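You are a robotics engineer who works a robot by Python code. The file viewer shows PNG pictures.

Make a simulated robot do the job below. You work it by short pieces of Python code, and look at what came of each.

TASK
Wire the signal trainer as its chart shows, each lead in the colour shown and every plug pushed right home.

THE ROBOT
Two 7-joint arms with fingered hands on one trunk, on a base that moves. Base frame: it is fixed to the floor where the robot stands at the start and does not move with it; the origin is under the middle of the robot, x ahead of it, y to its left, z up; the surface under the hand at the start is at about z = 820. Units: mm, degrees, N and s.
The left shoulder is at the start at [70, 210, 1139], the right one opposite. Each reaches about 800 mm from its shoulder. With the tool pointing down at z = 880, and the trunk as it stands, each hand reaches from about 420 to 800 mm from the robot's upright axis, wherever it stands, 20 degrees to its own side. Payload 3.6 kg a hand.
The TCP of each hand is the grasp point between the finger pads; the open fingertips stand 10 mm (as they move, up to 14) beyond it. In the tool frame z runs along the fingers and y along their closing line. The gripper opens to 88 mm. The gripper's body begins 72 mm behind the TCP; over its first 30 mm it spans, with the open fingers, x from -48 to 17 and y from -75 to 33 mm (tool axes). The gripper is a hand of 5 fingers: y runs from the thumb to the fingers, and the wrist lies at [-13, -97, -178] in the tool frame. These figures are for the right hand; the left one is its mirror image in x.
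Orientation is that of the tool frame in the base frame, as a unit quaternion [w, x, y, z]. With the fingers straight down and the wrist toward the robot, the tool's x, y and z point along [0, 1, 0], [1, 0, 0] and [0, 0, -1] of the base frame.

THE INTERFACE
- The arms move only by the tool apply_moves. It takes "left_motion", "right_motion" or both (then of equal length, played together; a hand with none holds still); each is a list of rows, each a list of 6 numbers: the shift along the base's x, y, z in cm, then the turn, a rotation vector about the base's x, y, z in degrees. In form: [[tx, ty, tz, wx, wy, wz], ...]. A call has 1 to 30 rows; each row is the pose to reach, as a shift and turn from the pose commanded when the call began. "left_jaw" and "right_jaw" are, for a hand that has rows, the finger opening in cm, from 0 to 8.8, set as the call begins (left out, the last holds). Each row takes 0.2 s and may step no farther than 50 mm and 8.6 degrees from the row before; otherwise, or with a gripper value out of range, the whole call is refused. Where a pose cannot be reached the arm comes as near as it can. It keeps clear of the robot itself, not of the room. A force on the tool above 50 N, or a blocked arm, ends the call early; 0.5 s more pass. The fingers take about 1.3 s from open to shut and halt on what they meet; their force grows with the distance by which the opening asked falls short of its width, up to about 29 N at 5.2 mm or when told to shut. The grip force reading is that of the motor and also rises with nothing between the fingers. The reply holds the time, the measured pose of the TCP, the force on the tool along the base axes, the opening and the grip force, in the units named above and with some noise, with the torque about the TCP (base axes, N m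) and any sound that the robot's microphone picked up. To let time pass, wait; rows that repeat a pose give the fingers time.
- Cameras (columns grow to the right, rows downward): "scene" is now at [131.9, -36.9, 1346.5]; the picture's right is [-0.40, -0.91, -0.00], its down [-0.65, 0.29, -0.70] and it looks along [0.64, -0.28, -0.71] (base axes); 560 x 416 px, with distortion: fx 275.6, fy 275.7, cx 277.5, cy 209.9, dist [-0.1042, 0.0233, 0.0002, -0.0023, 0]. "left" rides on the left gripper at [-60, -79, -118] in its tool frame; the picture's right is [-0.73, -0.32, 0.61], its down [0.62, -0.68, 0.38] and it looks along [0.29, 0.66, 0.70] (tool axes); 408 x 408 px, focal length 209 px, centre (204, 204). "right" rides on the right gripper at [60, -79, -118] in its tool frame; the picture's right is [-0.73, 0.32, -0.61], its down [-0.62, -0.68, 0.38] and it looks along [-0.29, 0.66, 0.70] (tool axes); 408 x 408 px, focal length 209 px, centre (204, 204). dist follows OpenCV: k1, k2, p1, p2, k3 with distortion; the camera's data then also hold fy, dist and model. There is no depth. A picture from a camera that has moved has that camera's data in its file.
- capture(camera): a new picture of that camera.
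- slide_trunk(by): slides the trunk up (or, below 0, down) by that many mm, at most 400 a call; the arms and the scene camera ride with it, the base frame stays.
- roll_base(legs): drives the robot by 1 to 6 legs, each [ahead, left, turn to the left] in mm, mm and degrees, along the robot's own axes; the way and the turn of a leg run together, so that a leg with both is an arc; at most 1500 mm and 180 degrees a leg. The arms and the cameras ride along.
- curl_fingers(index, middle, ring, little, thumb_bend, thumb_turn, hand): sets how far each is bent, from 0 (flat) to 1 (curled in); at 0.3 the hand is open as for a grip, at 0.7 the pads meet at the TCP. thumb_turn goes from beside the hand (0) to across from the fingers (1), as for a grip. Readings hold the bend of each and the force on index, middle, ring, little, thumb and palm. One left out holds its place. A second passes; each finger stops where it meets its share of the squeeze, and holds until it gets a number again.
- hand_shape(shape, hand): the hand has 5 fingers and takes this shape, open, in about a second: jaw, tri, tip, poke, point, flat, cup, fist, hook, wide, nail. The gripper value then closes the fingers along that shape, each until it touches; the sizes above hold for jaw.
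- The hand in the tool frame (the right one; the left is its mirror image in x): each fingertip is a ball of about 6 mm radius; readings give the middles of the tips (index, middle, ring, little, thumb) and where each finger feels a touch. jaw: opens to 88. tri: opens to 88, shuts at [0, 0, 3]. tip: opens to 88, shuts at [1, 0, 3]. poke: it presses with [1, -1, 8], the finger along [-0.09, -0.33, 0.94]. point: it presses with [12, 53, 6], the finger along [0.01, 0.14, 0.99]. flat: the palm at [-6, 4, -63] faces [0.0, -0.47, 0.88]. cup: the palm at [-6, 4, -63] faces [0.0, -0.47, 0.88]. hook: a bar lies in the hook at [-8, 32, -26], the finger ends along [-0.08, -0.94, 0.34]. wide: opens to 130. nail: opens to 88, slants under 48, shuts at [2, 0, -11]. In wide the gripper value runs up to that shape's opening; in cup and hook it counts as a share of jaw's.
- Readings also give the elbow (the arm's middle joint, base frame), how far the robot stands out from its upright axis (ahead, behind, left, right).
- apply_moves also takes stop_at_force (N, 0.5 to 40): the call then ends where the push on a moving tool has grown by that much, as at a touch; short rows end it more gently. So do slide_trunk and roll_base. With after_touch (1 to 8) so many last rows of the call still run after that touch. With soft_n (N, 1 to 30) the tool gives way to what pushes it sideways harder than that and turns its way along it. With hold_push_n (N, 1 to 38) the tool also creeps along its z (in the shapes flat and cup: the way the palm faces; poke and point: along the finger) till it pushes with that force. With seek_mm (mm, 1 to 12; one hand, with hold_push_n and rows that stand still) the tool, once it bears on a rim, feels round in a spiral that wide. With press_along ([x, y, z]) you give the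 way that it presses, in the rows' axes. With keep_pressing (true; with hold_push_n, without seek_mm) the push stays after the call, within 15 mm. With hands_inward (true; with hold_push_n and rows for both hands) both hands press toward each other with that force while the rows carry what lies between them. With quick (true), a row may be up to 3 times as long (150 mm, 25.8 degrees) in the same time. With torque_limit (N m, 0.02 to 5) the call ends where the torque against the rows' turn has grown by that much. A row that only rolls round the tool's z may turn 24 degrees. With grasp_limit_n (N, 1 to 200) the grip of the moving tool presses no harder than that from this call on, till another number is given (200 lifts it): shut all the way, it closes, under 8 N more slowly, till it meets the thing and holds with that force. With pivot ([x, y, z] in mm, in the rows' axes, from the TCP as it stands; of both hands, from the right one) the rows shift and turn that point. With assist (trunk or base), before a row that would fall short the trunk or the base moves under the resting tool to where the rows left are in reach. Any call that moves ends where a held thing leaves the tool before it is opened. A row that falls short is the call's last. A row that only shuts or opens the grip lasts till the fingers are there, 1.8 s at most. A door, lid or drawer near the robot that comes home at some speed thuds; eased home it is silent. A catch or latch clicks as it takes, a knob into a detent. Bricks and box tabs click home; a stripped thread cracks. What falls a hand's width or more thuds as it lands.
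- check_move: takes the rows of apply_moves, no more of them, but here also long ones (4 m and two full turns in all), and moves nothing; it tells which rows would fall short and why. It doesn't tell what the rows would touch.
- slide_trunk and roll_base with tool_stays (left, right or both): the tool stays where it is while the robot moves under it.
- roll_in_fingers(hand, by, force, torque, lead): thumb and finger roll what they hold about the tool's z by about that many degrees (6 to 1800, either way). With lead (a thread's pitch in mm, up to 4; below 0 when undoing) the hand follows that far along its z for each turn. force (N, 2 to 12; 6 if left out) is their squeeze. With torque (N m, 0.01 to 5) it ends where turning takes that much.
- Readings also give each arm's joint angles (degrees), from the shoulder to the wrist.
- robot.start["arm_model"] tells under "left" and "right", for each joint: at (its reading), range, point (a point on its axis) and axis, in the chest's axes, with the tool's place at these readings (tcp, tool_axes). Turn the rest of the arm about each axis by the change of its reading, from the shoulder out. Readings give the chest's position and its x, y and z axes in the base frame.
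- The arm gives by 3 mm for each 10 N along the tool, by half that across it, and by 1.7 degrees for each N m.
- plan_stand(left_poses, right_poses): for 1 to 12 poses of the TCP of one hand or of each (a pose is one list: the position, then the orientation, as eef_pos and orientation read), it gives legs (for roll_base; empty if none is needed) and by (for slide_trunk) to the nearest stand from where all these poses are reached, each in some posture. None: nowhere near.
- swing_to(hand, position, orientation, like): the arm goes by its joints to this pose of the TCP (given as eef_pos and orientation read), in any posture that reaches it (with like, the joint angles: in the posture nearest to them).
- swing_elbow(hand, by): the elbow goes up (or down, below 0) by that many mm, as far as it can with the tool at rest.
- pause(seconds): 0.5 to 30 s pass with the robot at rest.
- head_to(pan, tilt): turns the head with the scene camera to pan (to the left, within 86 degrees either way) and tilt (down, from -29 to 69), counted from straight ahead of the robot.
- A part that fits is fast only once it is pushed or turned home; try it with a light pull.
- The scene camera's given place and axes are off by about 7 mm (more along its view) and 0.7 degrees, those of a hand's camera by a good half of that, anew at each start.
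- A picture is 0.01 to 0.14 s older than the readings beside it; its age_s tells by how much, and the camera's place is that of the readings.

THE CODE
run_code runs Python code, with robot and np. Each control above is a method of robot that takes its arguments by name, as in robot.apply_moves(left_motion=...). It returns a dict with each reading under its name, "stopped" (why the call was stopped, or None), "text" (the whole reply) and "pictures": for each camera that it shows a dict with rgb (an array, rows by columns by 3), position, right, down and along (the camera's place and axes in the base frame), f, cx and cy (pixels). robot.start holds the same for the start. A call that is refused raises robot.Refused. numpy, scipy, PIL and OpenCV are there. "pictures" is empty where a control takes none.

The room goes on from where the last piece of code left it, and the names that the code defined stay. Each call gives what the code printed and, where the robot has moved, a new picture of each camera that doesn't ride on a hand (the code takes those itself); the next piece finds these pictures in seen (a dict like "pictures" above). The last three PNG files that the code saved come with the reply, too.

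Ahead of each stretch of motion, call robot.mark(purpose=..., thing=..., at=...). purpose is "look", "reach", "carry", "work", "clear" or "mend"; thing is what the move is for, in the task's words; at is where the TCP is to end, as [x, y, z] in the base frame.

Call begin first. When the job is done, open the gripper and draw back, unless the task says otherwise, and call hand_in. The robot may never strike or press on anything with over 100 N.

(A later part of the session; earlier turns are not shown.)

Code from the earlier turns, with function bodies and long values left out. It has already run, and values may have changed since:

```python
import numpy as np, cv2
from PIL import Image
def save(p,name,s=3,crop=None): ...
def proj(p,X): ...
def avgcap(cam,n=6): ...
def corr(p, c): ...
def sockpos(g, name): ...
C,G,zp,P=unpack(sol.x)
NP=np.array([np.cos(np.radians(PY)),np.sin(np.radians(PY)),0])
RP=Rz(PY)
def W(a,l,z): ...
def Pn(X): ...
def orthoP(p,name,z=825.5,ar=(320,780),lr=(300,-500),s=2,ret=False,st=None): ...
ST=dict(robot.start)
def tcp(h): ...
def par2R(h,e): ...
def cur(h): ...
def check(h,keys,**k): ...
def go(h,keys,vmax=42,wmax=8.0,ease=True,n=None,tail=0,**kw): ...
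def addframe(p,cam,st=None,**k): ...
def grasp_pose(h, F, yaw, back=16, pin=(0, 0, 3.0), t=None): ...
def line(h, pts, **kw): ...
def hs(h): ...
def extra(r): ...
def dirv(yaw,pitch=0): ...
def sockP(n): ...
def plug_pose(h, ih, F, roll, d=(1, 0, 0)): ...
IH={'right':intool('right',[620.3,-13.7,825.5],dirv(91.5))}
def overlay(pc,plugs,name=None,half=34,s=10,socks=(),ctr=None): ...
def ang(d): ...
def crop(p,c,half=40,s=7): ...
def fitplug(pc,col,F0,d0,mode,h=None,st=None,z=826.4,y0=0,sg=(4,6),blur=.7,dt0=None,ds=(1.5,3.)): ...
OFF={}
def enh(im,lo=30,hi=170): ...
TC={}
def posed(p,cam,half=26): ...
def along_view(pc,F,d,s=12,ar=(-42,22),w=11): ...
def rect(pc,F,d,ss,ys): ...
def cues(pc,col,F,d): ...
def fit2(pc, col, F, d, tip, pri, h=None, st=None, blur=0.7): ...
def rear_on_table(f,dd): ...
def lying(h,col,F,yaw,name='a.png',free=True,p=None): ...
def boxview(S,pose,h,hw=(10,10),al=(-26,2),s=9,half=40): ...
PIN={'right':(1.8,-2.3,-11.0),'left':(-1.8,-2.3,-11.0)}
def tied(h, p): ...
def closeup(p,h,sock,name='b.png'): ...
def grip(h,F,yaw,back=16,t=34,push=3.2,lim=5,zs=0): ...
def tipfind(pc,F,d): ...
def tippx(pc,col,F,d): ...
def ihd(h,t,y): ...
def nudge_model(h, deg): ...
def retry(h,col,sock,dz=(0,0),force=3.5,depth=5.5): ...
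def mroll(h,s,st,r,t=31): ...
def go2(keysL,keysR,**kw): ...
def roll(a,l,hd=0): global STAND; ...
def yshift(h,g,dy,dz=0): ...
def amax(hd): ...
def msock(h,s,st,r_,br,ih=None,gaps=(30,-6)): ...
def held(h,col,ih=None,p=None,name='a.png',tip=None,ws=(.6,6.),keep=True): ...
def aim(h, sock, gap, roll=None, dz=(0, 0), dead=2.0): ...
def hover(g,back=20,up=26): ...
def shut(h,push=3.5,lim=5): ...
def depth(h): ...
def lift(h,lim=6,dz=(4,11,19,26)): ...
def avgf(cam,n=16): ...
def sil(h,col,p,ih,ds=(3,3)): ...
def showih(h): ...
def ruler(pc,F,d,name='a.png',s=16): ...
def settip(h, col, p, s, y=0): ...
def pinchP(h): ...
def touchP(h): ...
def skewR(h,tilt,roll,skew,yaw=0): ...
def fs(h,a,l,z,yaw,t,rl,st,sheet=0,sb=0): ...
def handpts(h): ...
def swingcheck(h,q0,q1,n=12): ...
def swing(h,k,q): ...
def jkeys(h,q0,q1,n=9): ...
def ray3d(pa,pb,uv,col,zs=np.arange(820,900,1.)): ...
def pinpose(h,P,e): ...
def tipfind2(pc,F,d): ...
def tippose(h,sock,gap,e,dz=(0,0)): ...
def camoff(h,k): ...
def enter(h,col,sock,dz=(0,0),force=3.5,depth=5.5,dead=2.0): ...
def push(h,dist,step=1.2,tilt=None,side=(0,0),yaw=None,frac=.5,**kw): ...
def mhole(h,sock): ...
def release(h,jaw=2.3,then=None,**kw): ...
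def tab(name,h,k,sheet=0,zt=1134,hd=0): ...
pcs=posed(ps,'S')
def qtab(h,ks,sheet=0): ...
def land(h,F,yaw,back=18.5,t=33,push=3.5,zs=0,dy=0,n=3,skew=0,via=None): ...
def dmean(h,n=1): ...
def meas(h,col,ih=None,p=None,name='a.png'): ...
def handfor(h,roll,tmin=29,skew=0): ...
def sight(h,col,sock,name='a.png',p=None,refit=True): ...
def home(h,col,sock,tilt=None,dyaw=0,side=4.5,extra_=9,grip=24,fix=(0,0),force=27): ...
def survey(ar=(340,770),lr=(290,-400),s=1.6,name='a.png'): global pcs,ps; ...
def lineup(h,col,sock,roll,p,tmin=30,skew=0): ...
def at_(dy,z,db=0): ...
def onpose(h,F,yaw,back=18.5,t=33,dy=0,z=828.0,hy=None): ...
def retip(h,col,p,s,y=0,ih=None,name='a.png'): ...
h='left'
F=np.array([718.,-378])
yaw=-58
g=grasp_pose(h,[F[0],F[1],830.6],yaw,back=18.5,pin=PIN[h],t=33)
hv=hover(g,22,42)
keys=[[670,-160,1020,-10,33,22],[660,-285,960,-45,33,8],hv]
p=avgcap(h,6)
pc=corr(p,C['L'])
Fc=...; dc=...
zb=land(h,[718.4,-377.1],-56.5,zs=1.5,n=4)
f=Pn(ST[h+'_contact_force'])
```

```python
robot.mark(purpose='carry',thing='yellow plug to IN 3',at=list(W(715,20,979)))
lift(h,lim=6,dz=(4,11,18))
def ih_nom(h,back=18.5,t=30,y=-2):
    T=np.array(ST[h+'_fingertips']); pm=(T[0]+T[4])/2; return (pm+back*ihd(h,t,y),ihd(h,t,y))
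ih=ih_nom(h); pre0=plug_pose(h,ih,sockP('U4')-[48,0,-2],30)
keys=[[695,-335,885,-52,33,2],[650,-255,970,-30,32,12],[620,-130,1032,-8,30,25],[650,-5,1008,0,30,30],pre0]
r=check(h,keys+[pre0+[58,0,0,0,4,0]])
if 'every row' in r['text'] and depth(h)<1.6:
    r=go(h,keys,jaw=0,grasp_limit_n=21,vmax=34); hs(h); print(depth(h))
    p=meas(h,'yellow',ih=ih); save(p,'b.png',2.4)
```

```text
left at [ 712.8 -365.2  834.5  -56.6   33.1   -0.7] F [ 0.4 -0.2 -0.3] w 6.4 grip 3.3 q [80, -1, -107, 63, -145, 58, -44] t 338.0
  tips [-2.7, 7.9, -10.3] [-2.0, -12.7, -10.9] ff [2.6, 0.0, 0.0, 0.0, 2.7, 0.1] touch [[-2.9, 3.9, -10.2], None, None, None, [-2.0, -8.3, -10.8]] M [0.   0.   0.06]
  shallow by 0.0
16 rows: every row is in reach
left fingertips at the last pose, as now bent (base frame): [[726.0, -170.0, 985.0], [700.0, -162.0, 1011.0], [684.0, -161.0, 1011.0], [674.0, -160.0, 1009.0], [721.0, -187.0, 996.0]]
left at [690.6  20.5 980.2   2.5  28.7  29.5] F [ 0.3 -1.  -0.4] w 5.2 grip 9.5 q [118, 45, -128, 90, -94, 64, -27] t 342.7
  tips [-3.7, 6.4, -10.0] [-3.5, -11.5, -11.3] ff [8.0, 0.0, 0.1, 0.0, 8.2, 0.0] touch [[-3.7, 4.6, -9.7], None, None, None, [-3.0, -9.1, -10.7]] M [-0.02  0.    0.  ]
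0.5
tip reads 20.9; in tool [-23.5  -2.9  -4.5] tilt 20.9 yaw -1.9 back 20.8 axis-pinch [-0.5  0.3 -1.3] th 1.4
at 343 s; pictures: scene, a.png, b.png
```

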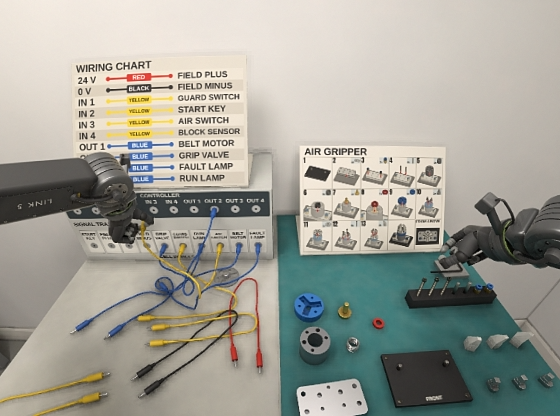

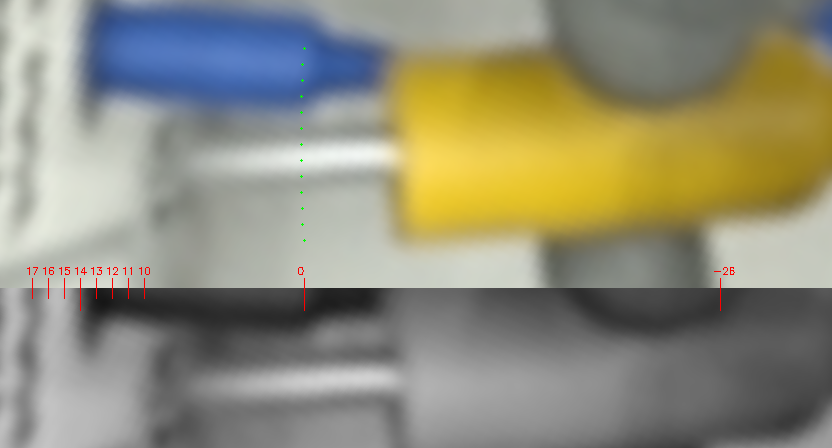

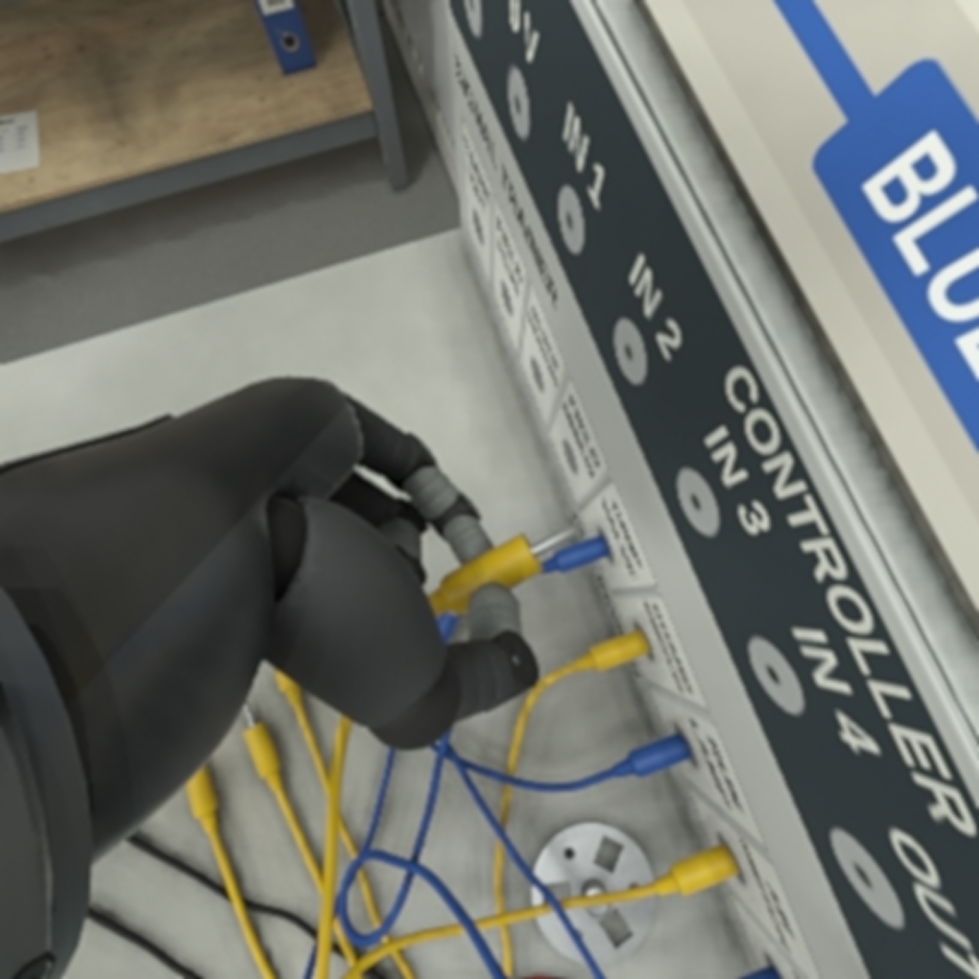

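```python
retip(h,'yellow',p,8.0,1.1,ih_nom(h,16,28,2),name='c.png')
p,ih0=lineup(h,'yellow','U4',30,p)
pc,F,d=sil(h,'yellow',p,ih0); showih(h); ruler(pc,F,d,'b.png'); print(tipfind2(pc,F,d))
```

```text
tip reads [14.8  0.4]; in tool [-17.8  -1.7  -5.6] tilt 22.1 yaw 2.3 back 15.1 axis-pinch [-0.2  0.3 -0.6] th 2.3
sockets ['U1', 'U2', 'U3', 'U4', 'U5', 'U6', 'L0', 'L1', 'L2', 'L3'] off [-0.1  0.8  0.7] dir [7.8 4.6]
   tip-socket [-36.4   4.    4. ]  face-socket [-50.2   2.1   2.9] camera off panel 66
[717.1  19.1 976.8  -2.6  27.4  30.2] [2.  3.4] camera off at 4 mm in 25
left at [717.7  17.5 976.9  -2.3  27.4  30.3] F [ 0.3 -1.  -0.3] w 5.3 grip 9.9 q [114, 43, -125, 81, -90, 62, -39] t 347.6
  tips [-3.7, 6.4, -10.0] [-3.5, -11.5, -11.3] ff [8.1, 0.1, 0.0, 0.1, 8.1, 0.1] touch [[-4.3, 3.1, -10.4], None, None, None, [-3.0, -7.9, -11.6]] M [-0.01 -0.    0.  ]
moved in hand [-0.2 -0.  -3.8] 15.6 deg sockets ['U1', 'U2', 'U3', 'U4', 'U5', 'U6'] off [ 0.9 -0.1  0.7] dir [10.6 16.7]
   tip-socket [-11.6   3.2   6.2]  face-socket [-24.8   0.7   2.2] camera off panel 37
in tool [-17.9  -0.5  -6.9] tilt 19.4 yaw 6.6 back 14.9 axis-pinch [-0.4  0.3 -1.1] th 2.2
6.599999999999987
at 349 s; pictures: scene, c.png, a.png, b.png
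```

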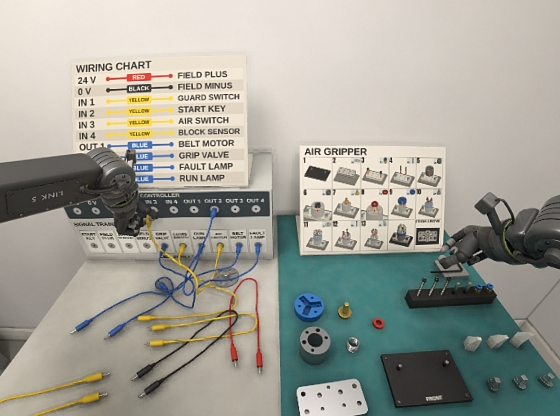

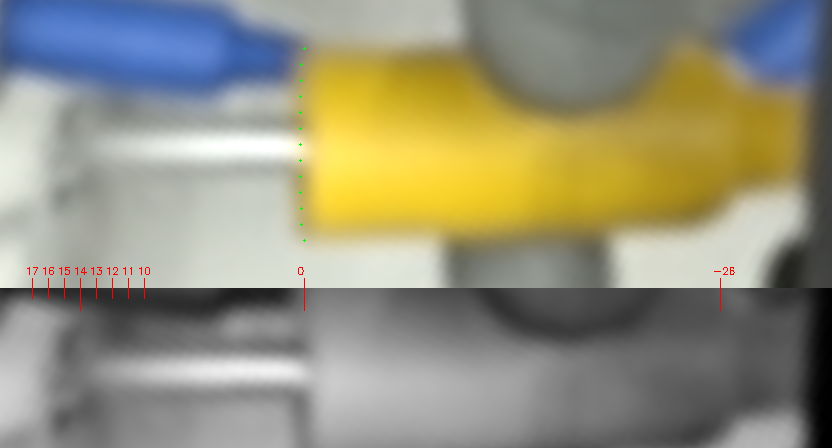

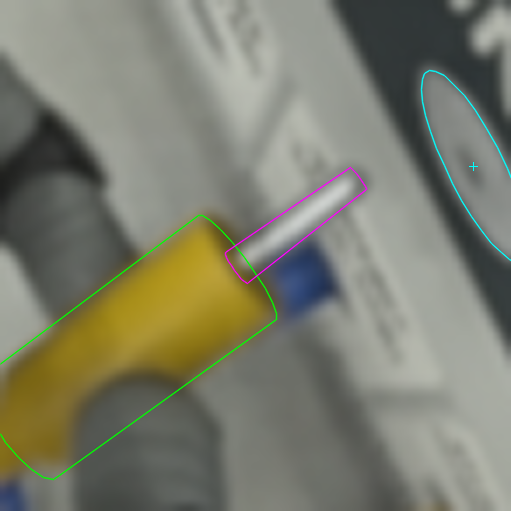

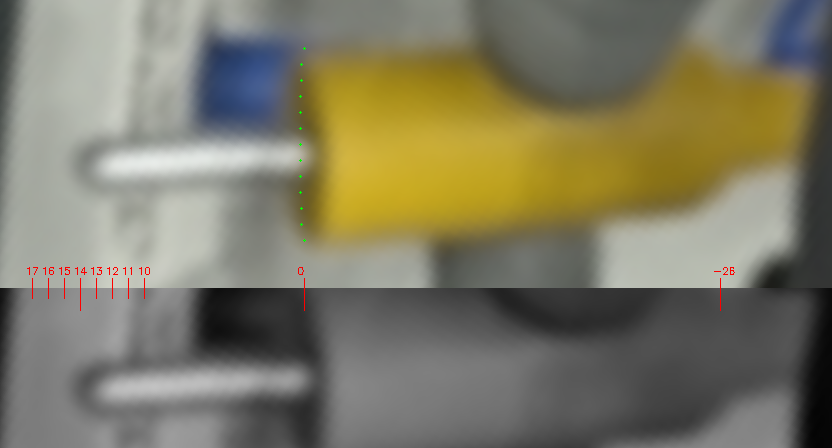

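```python
pcL=corr(tied(h,p),C['L']); save(p,'c.png',2.4)
def warp(pc_,a0,k,zs,ls):
    Z,L=np.meshgrid(zs,ls,indexing='ij'); X=np.c_[(a0+k*(Z-1045)).ravel(),L.ravel(),Z.ravel()]@RP.T
    uv=proj(pc_,X).astype(np.float32); dep=(X-pc_['position'])@np.array(pc_['along']); uv[dep<10]=-100; uv=uv.reshape(*Z.shape,2)
    im=cv2.remap(pc_['rgb'].astype(np.float32),uv[...,0],uv[...,1],cv2.INTER_LINEAR,borderValue=(-1,-1,-1)); return im
sc2=posed(avgcap('scene',6),'S')
zs=np.arange(1050,1230,2.); ls=np.arange(-20,-200,-2.); best_=[]
for a0 in np.arange(754,800,2):
    for k in np.arange(0,.6,.03):
        A=warp(pcs,a0,k,zs,ls)[...,1]; B=warp(sc2,a0,k,zs,ls)[...,1]; A=A-cv2.GaussianBlur(A,(0,0),4); B=B-cv2.GaussianBlur(B,(0,0),4)
        best_.append(((A*B).sum()/np.sqrt((A*A).sum()*(B*B).sum()),a0,k))
print(sorted(best_)[-4:])
T=np.array(ST[h+'_fingertips']); pm=(T[0]+T[4])/2
pc,F,d=sil(h,'yellow',p,(pm+15*ihd(h,9,2),ihd(h,9,2))); showih(h); ruler(pc,F,d,'a.png'); print(tipfind2(pc,F,d))
```

```text
[(np.float32(0.90757126), np.int64(762), np.float64(0.54)), (np.float32(0.9105152), np.int64(760), np.float64(0.54)), (np.float32(0.9105273), np.int64(760), np.float64(0.57)), (np.float32(0.9374989), np.int64(758), np.float64(0.57))]
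in tool [-18.3  -1.5  -8.9] tilt 8.3 yaw 3.1 back 14.8 axis-pinch [-0.   0.3 -0.4] th -9.1
6.7999999999999865
at 352 s; pictures: c.png, a.png
```

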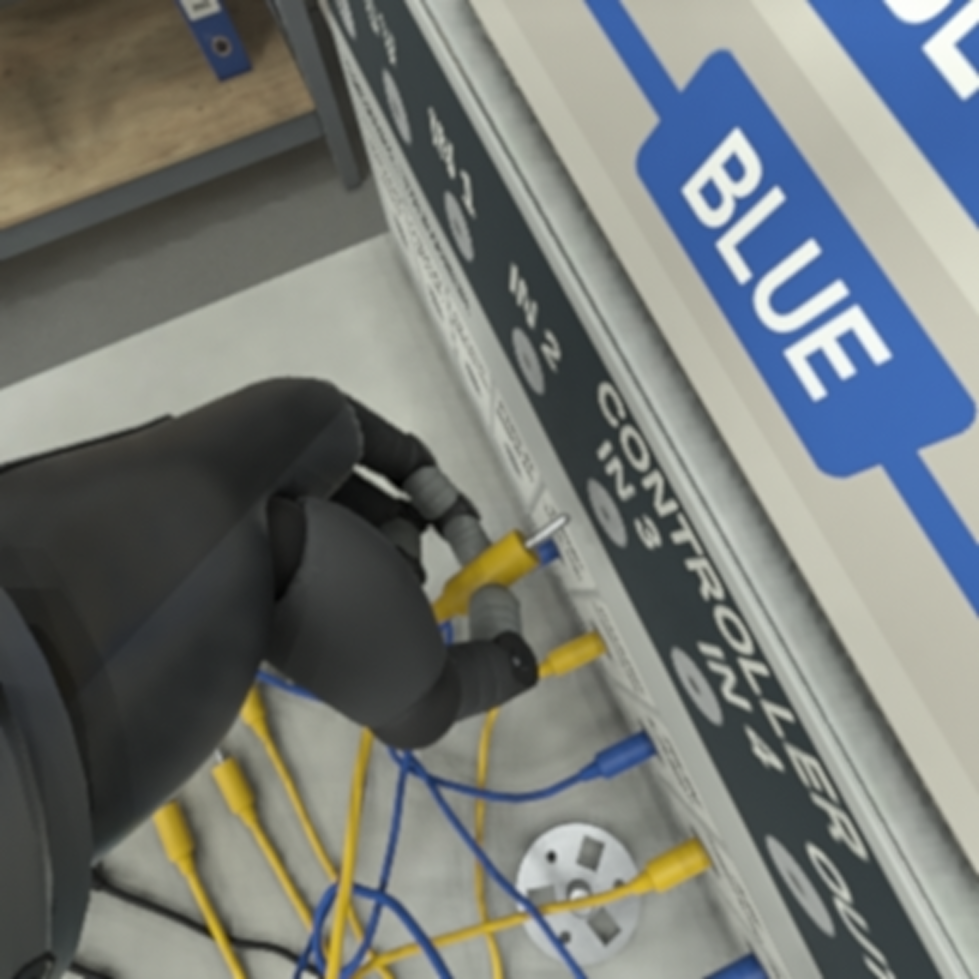

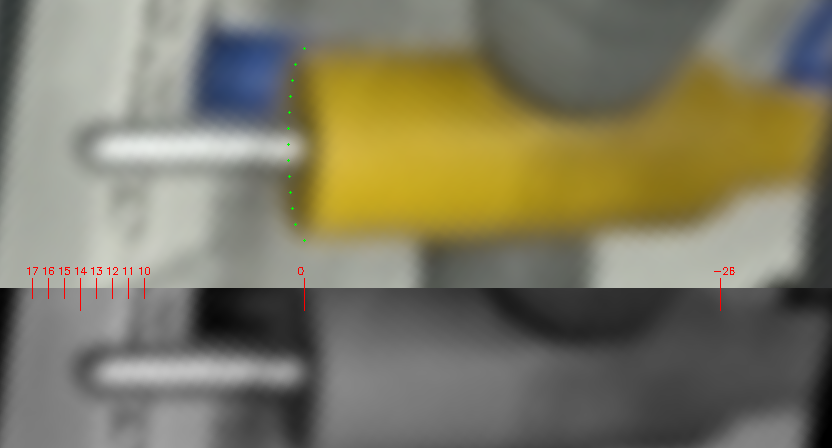

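```python
e=handfor(h,30,29); k=tippose(h,'U4',23,e); print(k.round(1),ang(par2R(h,e)@IH[h][1]),'camera a at 4 mm in %.0f'%(753.6-camoff(h,tippose(h,'U4',10,e))), 'z %.0f'%(k[2]+Pn(par2R(h,e)@TC[h]['position'])[2]))
r=check(h,[k,k+[14,0,0,0,0,0]])
if 'every row' in r['text']:
    c=cur(h); r=line(h,[c],jaw=0,grasp_limit_n=200,stop_at_force=8); hs(h)
    r=go(h,[k],vmax=6,wmax=4,stop_at_force=8); hs(h); print(depth(h))
    ih0=IH[h]; p=sight(h,'yellow','U4'); pp,R=tcp(h); ruler(corr(tied(h,p),C['L']),pp+R@IH[h][0],R@IH[h][1],'b.png'); showih(h)
```

```text
[715.7  18.2 977.   -3.5  14.1  30.6] [2.  3.4] camera a at 4 mm in 757 z 1128
4 rows: every row is in reach
left fingertips at the last pose, as now bent (base frame): [[711.0, -167.0, 982.0], [697.0, -151.0, 1017.0], [681.0, -146.0, 1020.0], [672.0, -142.0, 1022.0], [705.0, -181.0, 993.0]]
left at [717.9  17.6 977.   -2.5  27.5  30.3] F [ 0.2 -0.3  0.6] w 5.9 grip 12.5 q [114, 43, -125, 81, -90, 62, -39] t 353.9
  tips [-4.0, 6.7, -10.5] [-1.4, -12.2, -11.7] ff [11.1, 0.0, 0.0, 0.1, 11.3, 0.0] touch [[-4.7, 3.6, -10.6], None, None, None, [-2.9, -8.0, -12.4]] M [-0.01  0.03  0.01]
left at [715.8  18.9 976.3  -3.7  14.4  30.7] F [ 0.9 -0.7  0.2] w 5.9 grip 13.2 q [111, 38, -122, 67, -79, 72, -60] t 355.6
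  tips [-4.9, 6.7, -10.9] [-3.3, -11.7, -11.8] ff [11.7, 0.0, 0.0, 0.0, 11.7, 0.0] touch [[-3.5, 3.1, -10.9], None, None, None, [-2.8, -7.9, -12.3]] M [-0.03 -0.01  0.01]
0.3
moved in hand [ 0.2  0.  -3.4] 12.3 deg sockets [] off [ 0.9 -0.1  0.7] dir [ 8.6 14.1]
   tip-socket [-10.4   3.9   4.7]  face-socket [-23.8   1.9   1.3] camera off panel 10
in tool [-18.1  -1.5 -12.3] tilt -4.0 yaw 3.1 back 14.0 axis-pinch [0.  0.3 0. ] th -19.5
at 356 s; pictures: scene, a.png, b.png
```

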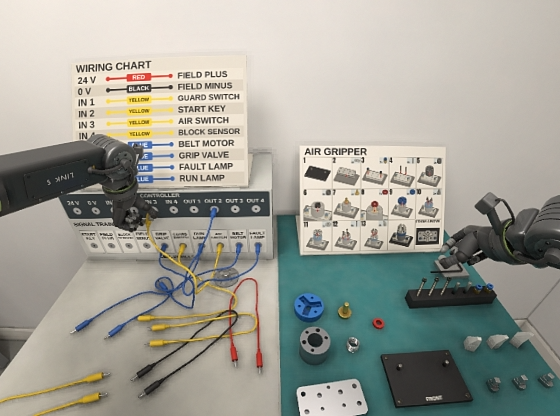

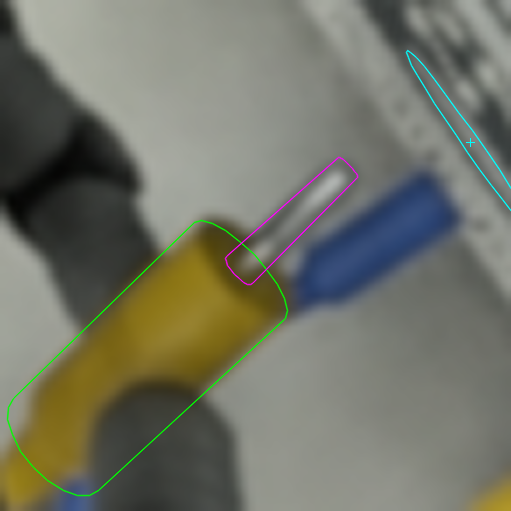

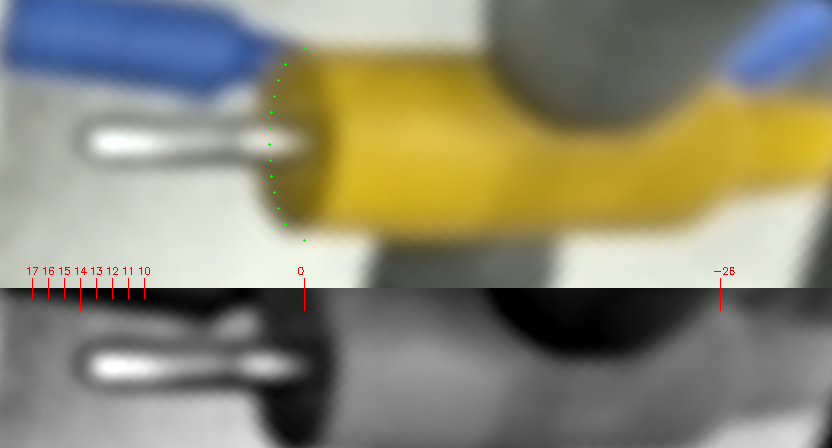

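```python
robot.mark(purpose='mend',thing='yellow plug, tipped in the pinch, into IN 3',at=list(W(730,16,973)))
nudge_model(h,-1.0); showih(h)
e=cur(h)[3:]; k=tippose(h,'U4',17,e,dz=(-.3,-.6)); print(k.round(1))
r=go(h,[k],vmax=4,stop_at_force=3); hs(h)
p=sight(h,'yellow','U4'); pp,R=tcp(h); ruler(corr(tied(h,p),C['L']),pp+R@IH[h][0],R@IH[h][1],'b.png'); showih(h)
ps=avgcap('scene',6); c_=proj(posed(ps,'S'),sockpos(G,'U4'))[0].round().astype(int); Image.fromarray(enh(crop(ps,c_,20,16),10,220)).save('c.png')
```

```text
in tool [-18.   -1.6 -12.5] tilt -4.8 yaw 2.4 back 14.0 axis-pinch [0.  0.3 0. ] th -20.5
[723.3  14.8 970.5  -3.7  14.4  30.7]
left at [722.9  15.1 972.4  -3.7  14.4  30.7] F [0.4 0.1 0. ] w 5.9 grip 13.1 q [109, 36, -121, 64, -78, 72, -60] t 357.6
  tips [-4.9, 6.7, -10.9] [-3.3, -11.7, -11.8] ff [11.5, 0.0, 0.0, 0.0, 11.7, 0.0] touch [[-4.2, 3.9, -11.8], None, None, None, [-3.2, -8.1, -12.6]] M [-0.01  0.01  0.01]
moved in hand [-0.3  0.  -1.1] 4.5 deg sockets [] off [ 0.9 -0.1  0.7] dir [11.  18.9]
   tip-socket [-3.7  1.2  3.1]  face-socket [-16.7  -1.4  -1.4] camera off panel 3
in tool [-18.3  -1.6 -13.6] tilt -9.3 yaw 2.4 back 14.4 axis-pinch [0.  0.3 0. ] th -24.0
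at 360 s; pictures: scene, a.png, b.png, c.png
```

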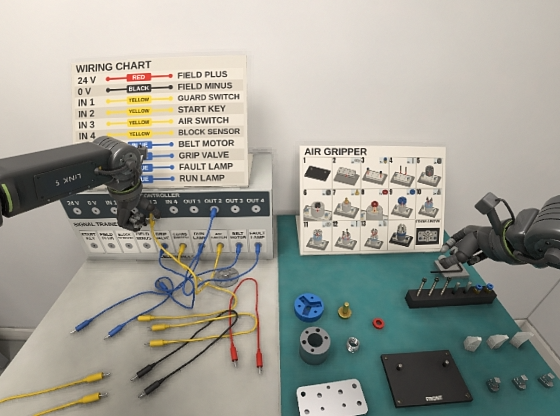

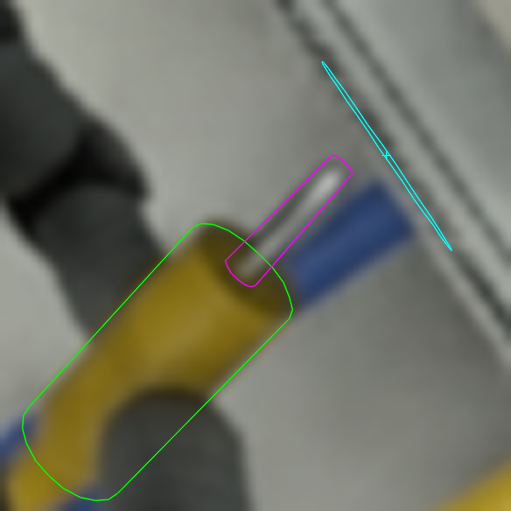

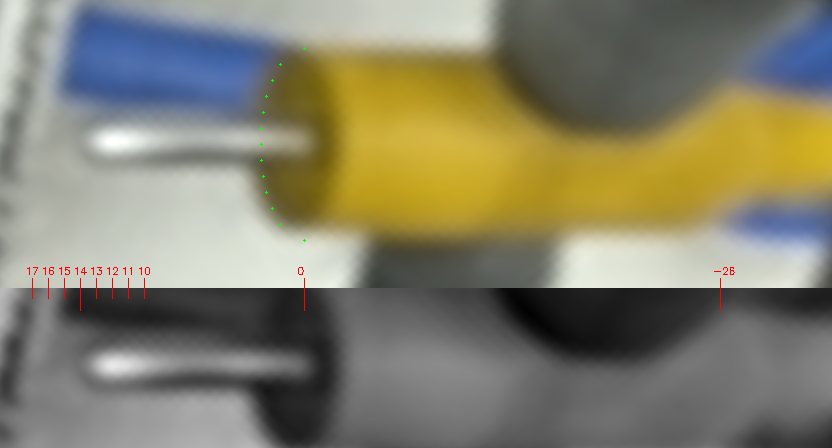

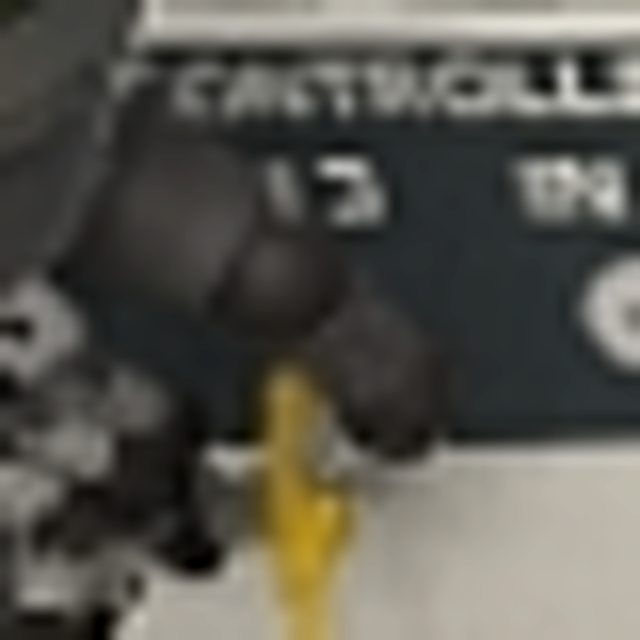

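```python
c=cur(h); sft=np.array([0,-2.4,-5.2])
pts=[c+np.r_[sft*u+[da,0,0],0,0,0] for u,da in((.5,.5),(1,1.5),(1,3),(1,4.3),(1,5.5),(1,6.7),(1,7.9),(1,9),(1,10))]
r=line(h,pts,stop_at_force=2.5); P0=pinchP(h); X=sockP('U4')+OFF[h]; print('pinch-hole',(P0-X).round(1),np.linalg.norm(P0-X).round(1))
c=cur(h); T=np.array(ST[h+'_fingertips']); pm=(T[0]+T[4])/2; pts=[]
for u in np.linspace(0,1,9)[1:]:
    ee=c[3:]+(np.array([-2,25,30])-c[3:])*u; P=P0+np.r_[-1.0*u,(X-P0)[1:]*u]; pts.append(np.r_[P-Pn(par2R(h,ee)@pm),ee])
r=line(h,pts+pts[-1:],hold_push_n=2,press_along=[float(x) for x in NP]); hs(h); extra(r); print('pinch-hole',(pinchP(h)-X).round(1))
p=avgcap(h,4); IH[h]=ih_nom(h,14,25,1); _=sight(h,'yellow','U4',p=p); closeup(p,h,'U4'); save(p,'c.png',2.4)
```

```text
STOPPED: stopped in row 7 (left hand): the force on the tool changed by as much as was asked; the commanded pose now lies on the row's line, as far along as the tool got
left at [726.6  11.5 965.5  -3.8  14.5  30.6] F [-1.3 -0.1 -0.5] w 4.4 grip 17.8 q [108, 35, -121, 63, -78, 71, -61] t 364.3
pinch-hole [-27.2  -7.2 -13.4] 31.2
left at [729.8  19.6 977.7  -2.2  24.5  30. ] F [-4.3 -1.7 -3.9] w 3.5 grip 28.6 q [112, 40, -123, 74, -86, 64, -45] t 366.7
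  tips [-2.7, 7.2, -10.1] [-1.2, -9.8, -11.8] ff [26.1, 0.1, 0.1, 0.0, 25.7, 0.0] touch [[-2.7, 5.0, -10.5], None, None, None, [-2.7, -6.7, -11.9]] M [-0.01  0.04  0.02]
pinch-hole [-27.3   0.8  -2.2]
moved in hand [-1.8  0.3 -0.1] 1.5 deg sockets [] off [ 0.9 -0.1  0.7] dir [-0.9  0.3]
   tip-socket [ 2.3  0.8 -1.8]  face-socket [-11.7   1.   -1.8] camera off panel 18
at 367 s; pictures: scene, a.png, b.png, c.png
```

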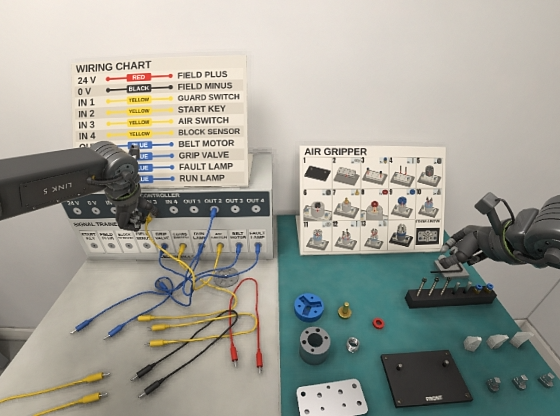

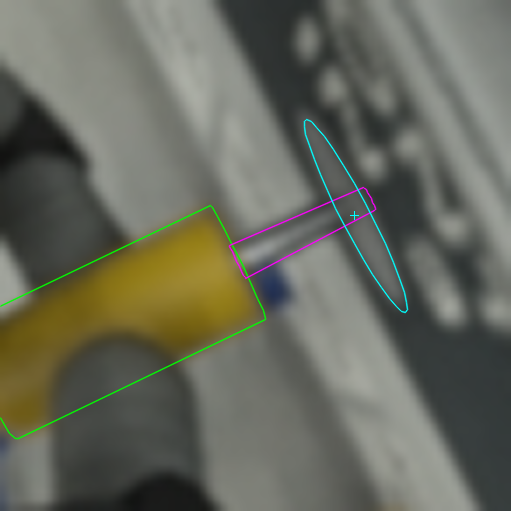

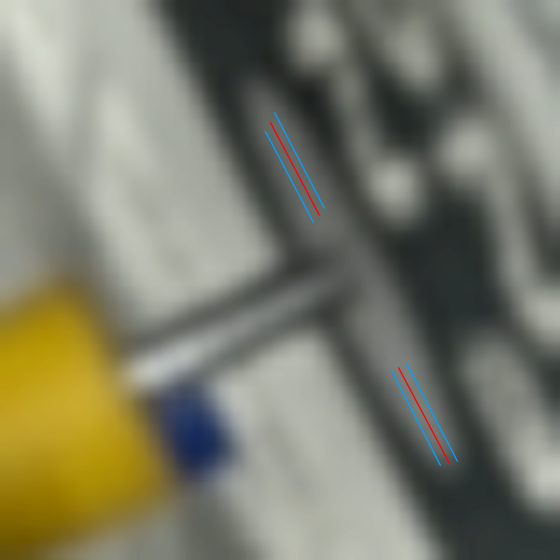

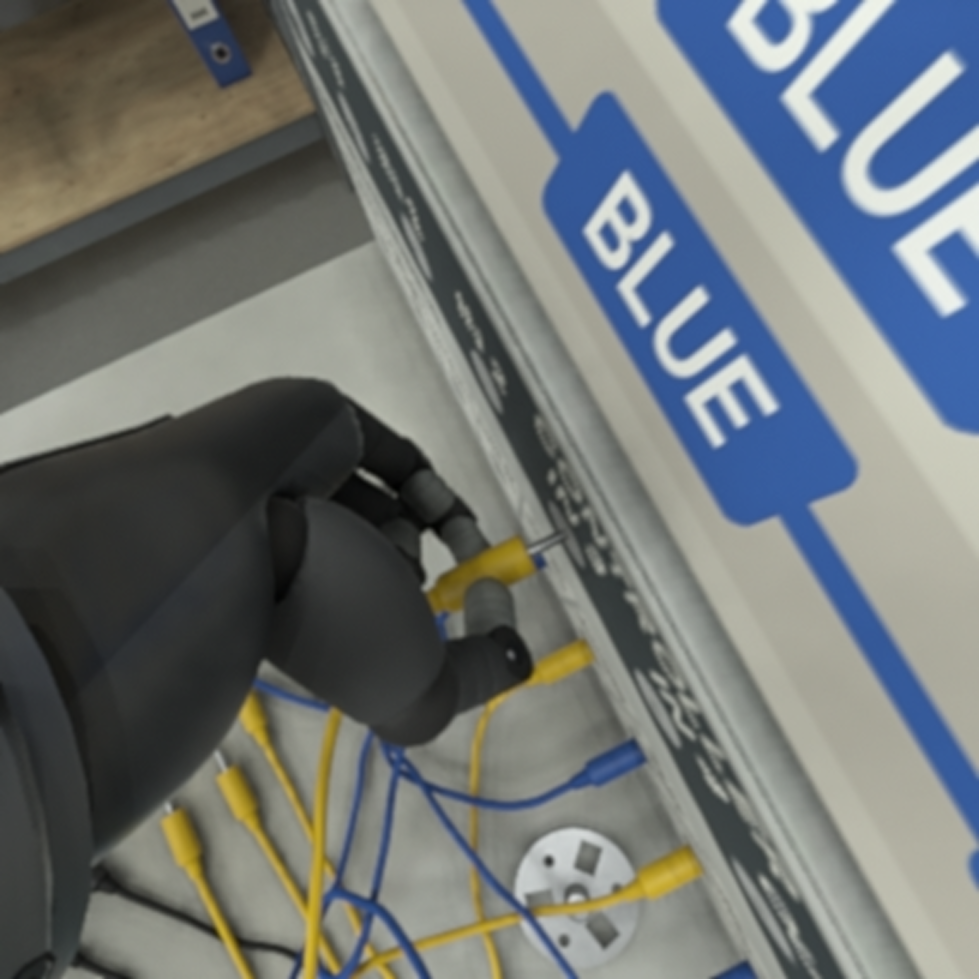

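```python
robot.mark(purpose='work',thing='yellow plug into IN 3',at=list(W(742,20,979)))
r=push(h,3.2,step=.8,tilt=31,yaw=0,side=(-1.0,0.5),frac=1,grasp_limit_n=8,stop_at_force=7); hs(h); extra(r)
IH[h]=ih_nom(h,15,31,0); p=sight(h,'yellow','U4'); closeup(p,h,'U4'); print('pinch-axis',(pinchP(h)-sockP('U4')-OFF[h]).round(1),depth(h))
```

```text
left at [734.1  18.  980.1   0.2  31.   30.2] F [-1.9  0.1 -0.5] w 4.4 grip 3.9 q [113, 41, -125, 78, -93, 61, -33] t 368.5
  tips [-2.7, 7.2, -10.1] [-2.1, -11.1, -11.8] ff [6.3, 0.0, 0.0, 0.0, 6.2, 0.0] touch [[-3.4, 4.2, -10.2], None, None, None, [-1.9, -7.8, -12.0]] M [-0.01 -0.02 -0.01]
moved in hand [ 0.3  0.3 -1.5] 4.2 deg sockets ['U3', 'U4', 'U5'] off [ 0.3 -0.2  1.4] dir [2.3 3.6]
   tip-socket [ 4.6 -0.1  1.4]  face-socket [-9.4 -0.6  0.5] camera off panel 28
pinch-axis [-23.4  -1.5  -0.3] -0.3
at 368 s; pictures: scene, a.png, b.png
```

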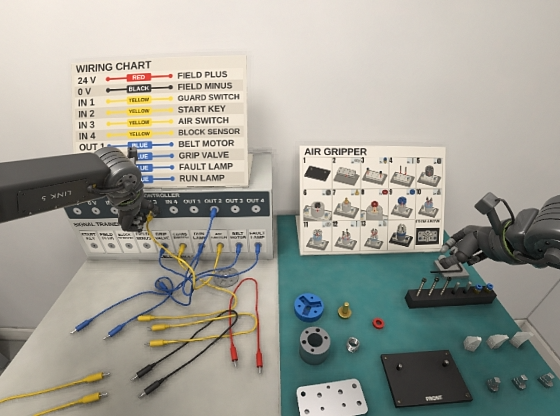

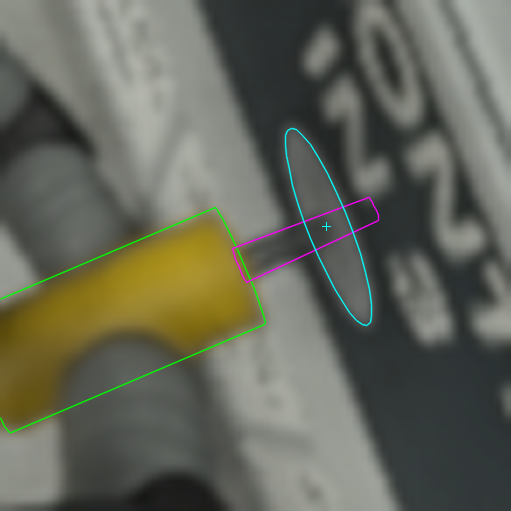

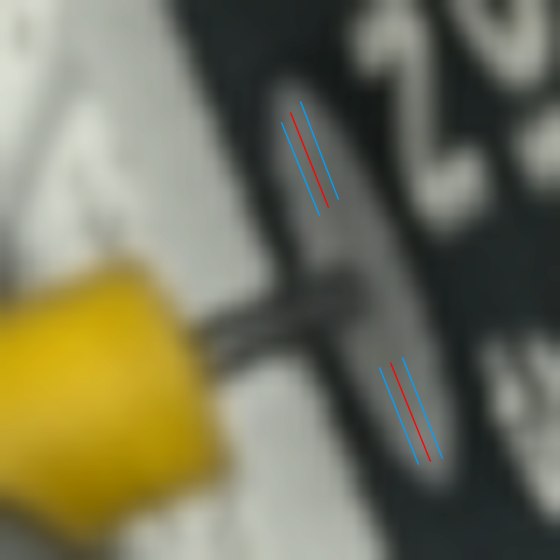

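```python
ok=home(h,'yellow','U4',tilt=32,dyaw=1.5,fix=(0.9,0.6))
```

```text
left at [747.4  16.7 979.7   2.1  31.8  30.1] F [-17.1   3.4  -6.4] w 3.4 grip 23.8 q [111, 38, -124, 73, -92, 61, -32] t 371.1
  tips [-2.7, 7.2, -10.1] [1.9, -9.3, -13.2] ff [26.5, 0.1, 0.0, 0.0, 20.2, 0.0] touch [[-2.9, 5.2, -8.7], None, None, None, [-1.0, -6.3, -12.2]] M [-0.07 -0.09  0.11]
  > heard: snap
M at hole [ 10.  53. -21.]
moved in hand [ 3.2  0.9 -1.5] 6.6 deg sockets [] off [ 0.3 -0.2  1.4] dir [ 1.4 -1.4]
   tip-socket [14.1 -0.7 -0.9]  face-socket [ 0.1 -1.  -0.5] camera off panel 17
pinch-axis [-12.4  -2.4  -1.6] 0.2
at 371 s; pictures: scene, a.png, b.png
```

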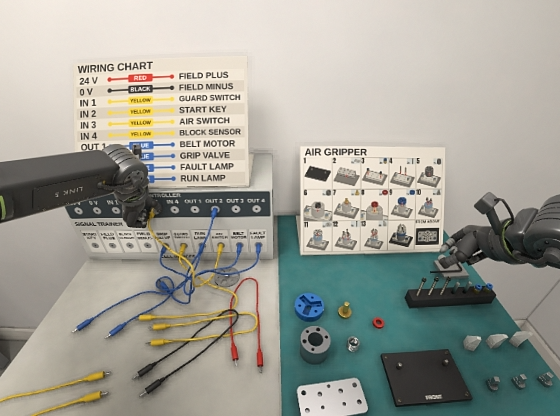

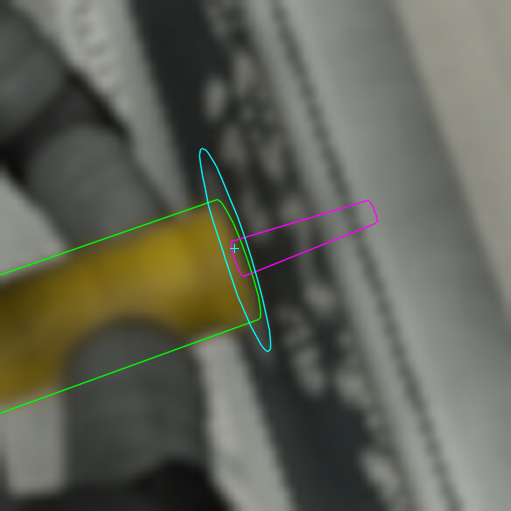

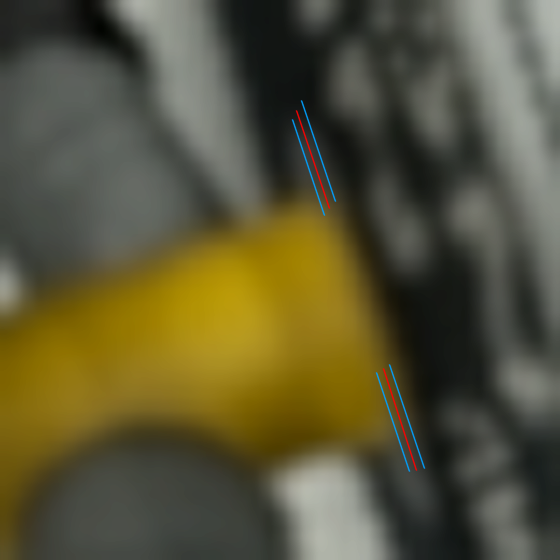

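```python
r=release(h,jaw=2.1,then=[[660,60,1020,-10,33,25],[590,120,1040,-40,34,15]])
survey(name='b.png')
robot.mark(purpose='reach',thing='blue plug for OUT 1',at=list(W(540,160,820)))
r=roll(64,-10,0)
ps_old,pcs_old=ps,pcs
survey(); save(ps,'c.png',4,(150,180,400,400))
```

```text
left at [745.3  17.6 980.3   1.8  32.2  30.1] F [-1.3  2.7 -1.2] w 3.5 grip 23.4 q [112, 39, -124, 76, -93, 61, -31] t 372.1
left at [ 590.4  120.8 1039.   -40.3   34.2   15.2] F [ 0.3 -0.7 -0.8] w 21.5 grip 0.0 q [133, 82, -125, 109, -101, 63, -85] t 376.1
base [  65.9   -6.6 1136.4] -0.5
left at [ 592.5  376.6 1039.4  -40.2   34.2   15.2] F [-0.4  0.7  0.2] w 21.5 grip 0.1 q [133, 82, -125, 109, -101, 63, -85] t 378.4
right at [ 547.7 -311.5 1020.8   54.8   33.8   10.2] F [-0.6  0.3  0.9] w 23.6 grip 0.1 q [129, 84, -123, 125, -107, 59, -85] t 378.4
at 378 s; pictures: scene, b.png, a.png, c.png
```

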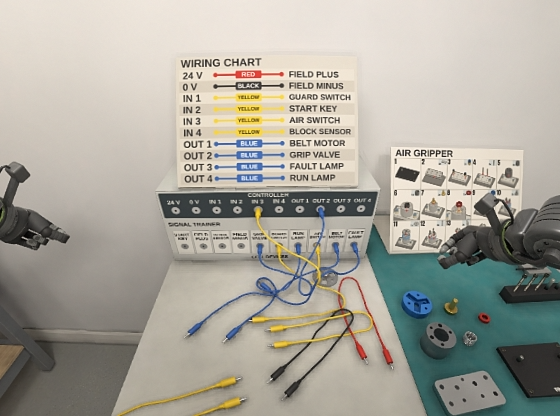

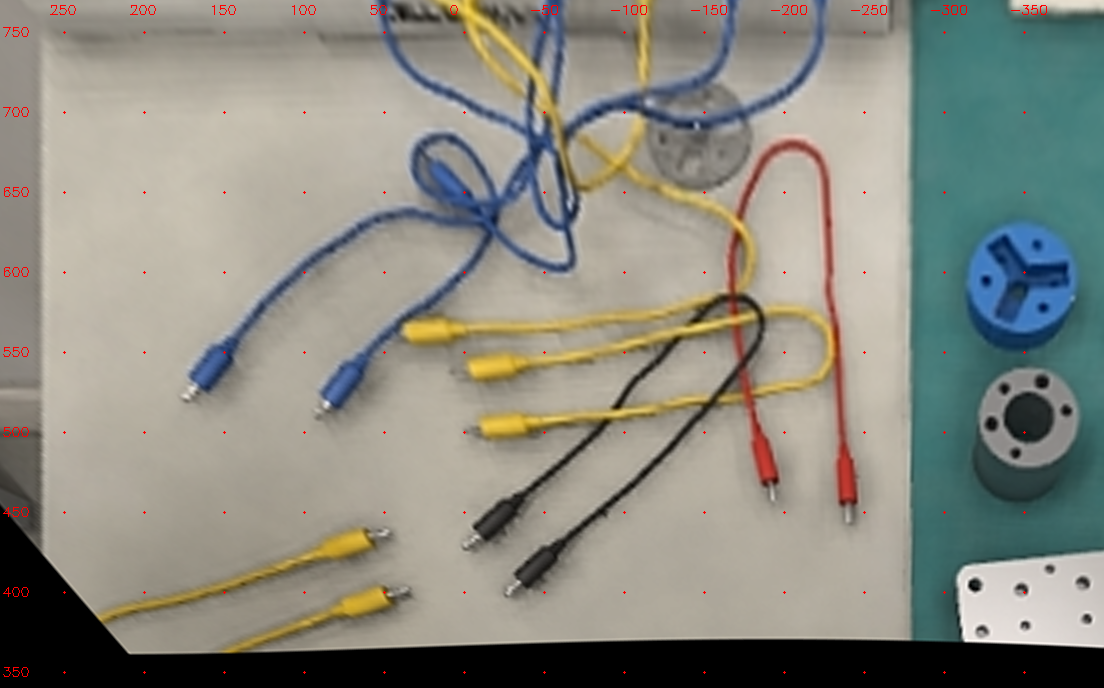

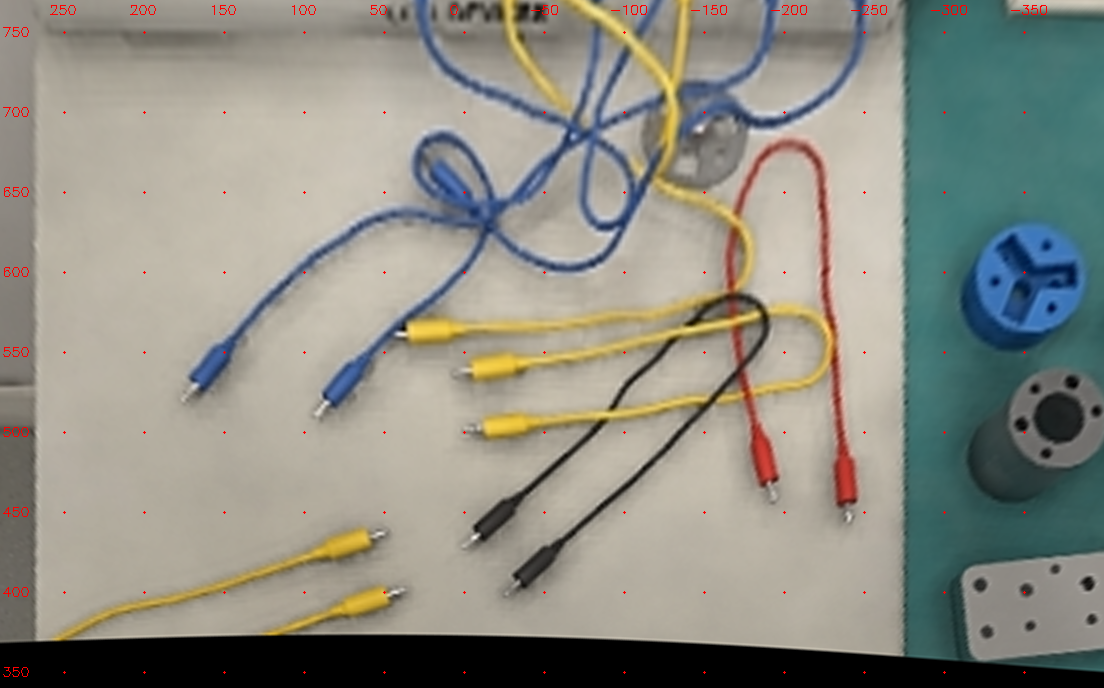

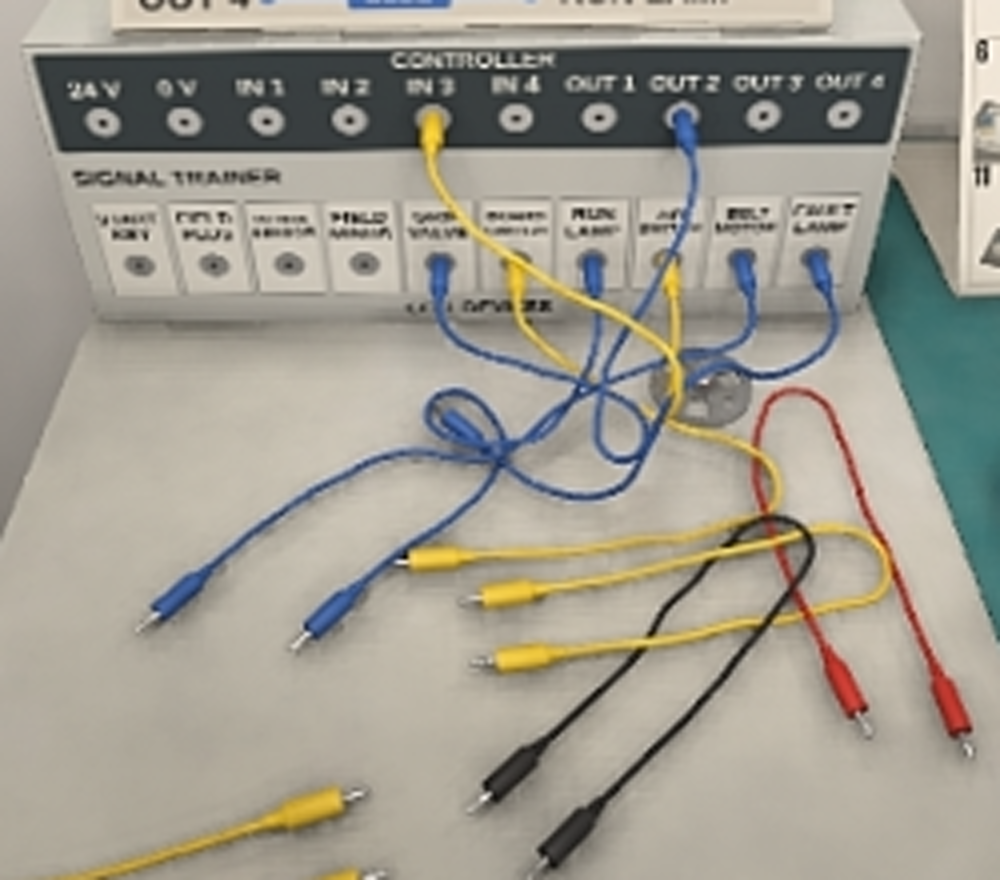

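```python
h='right'; F=np.array([528.,168]); yaw=143
g=grasp_pose(h,[F[0],F[1],828.6],yaw,back=21,pin=PIN[h],t=33); hv=hover(g,20,42)
ihn=(np.array(PIN[h])+21*ihd(h,31,0),ihd(h,31,0)); pre=plug_pose(h,ihn,sockP('U6')-[45,0,0],20)
keys=[[520,-110,1010,85,34,5],[530,80,935,128,33,0],hv]
back_=[[535,120,880,128,33,0],[520,50,960,92,38,3],[545,-30,1030,50,45,10],[620,-72,1030,12,45,18],pre]
qtab(h,[g,hv]+back_+[pre+[55,0,0,0,0,0]])
r=check(h,keys+[g]+back_+[pre+[55,0,0,0,0,0]])
if 'every row' in r['text']:
    r=go(h,keys,jaw=2.1)
    p=avgcap(h,4); F1,y1=lying(h,'blue',F,yaw,p=p,free=False); save(p,'b.png',2.4)
```

```text
[543. 160. 818. 143.  33.   0.] 5 [  96.   -6. -139.   69. -159.  -21.  -53.]
[559. 148. 860. 143.  33.   0.] 5 [ 103.   -6. -142.   70. -153.  -26.  -54.]
[535 120 880 128  33   0] 42 [  82.   19. -101.   94. -101.   29. -129.]
[520  50 960  92  38   3] 21 [ 113.   25. -123.  123. -142.   39.  -38.]
[ 545  -30 1030   50   45   10] 13 [ 139.   20. -134.  131. -126.   52.    4.]
[ 620  -72 1030   12   45   18] 14 [ 133.   13. -133.  111. -102.   65.   15.]
[692. -75. 979.  -0.  31.  20.] 14 [ 119.    6. -133.   81.  -85.   67.   -7.]
[747. -75. 979.   0.  31.  20.] 14 [ 112.    2. -133.   61.  -82.   67.  -19.]
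36 rows: every row is in reach
right fingertips at the last pose, as now bent (base frame): [[690.0, -292.0, 981.0], [670.0, -273.0, 1007.0], [657.0, -266.0, 1007.0], [647.0, -263.0, 1008.0], [698.0, -260.0, 994.0]]
right at [557.8 148.6 859.6 142.9  32.8   0.5] F [-0.4 -0.   0.2] w 21.4 grip 0.1 q [65, 7, -76, 71, -89, 51, -172] t 383.0
flat fit [531.1 166.2 825.8] [140.5  -0. ] 0.053 -0.35
at 383 s; pictures: scene, a.png, b.png
```

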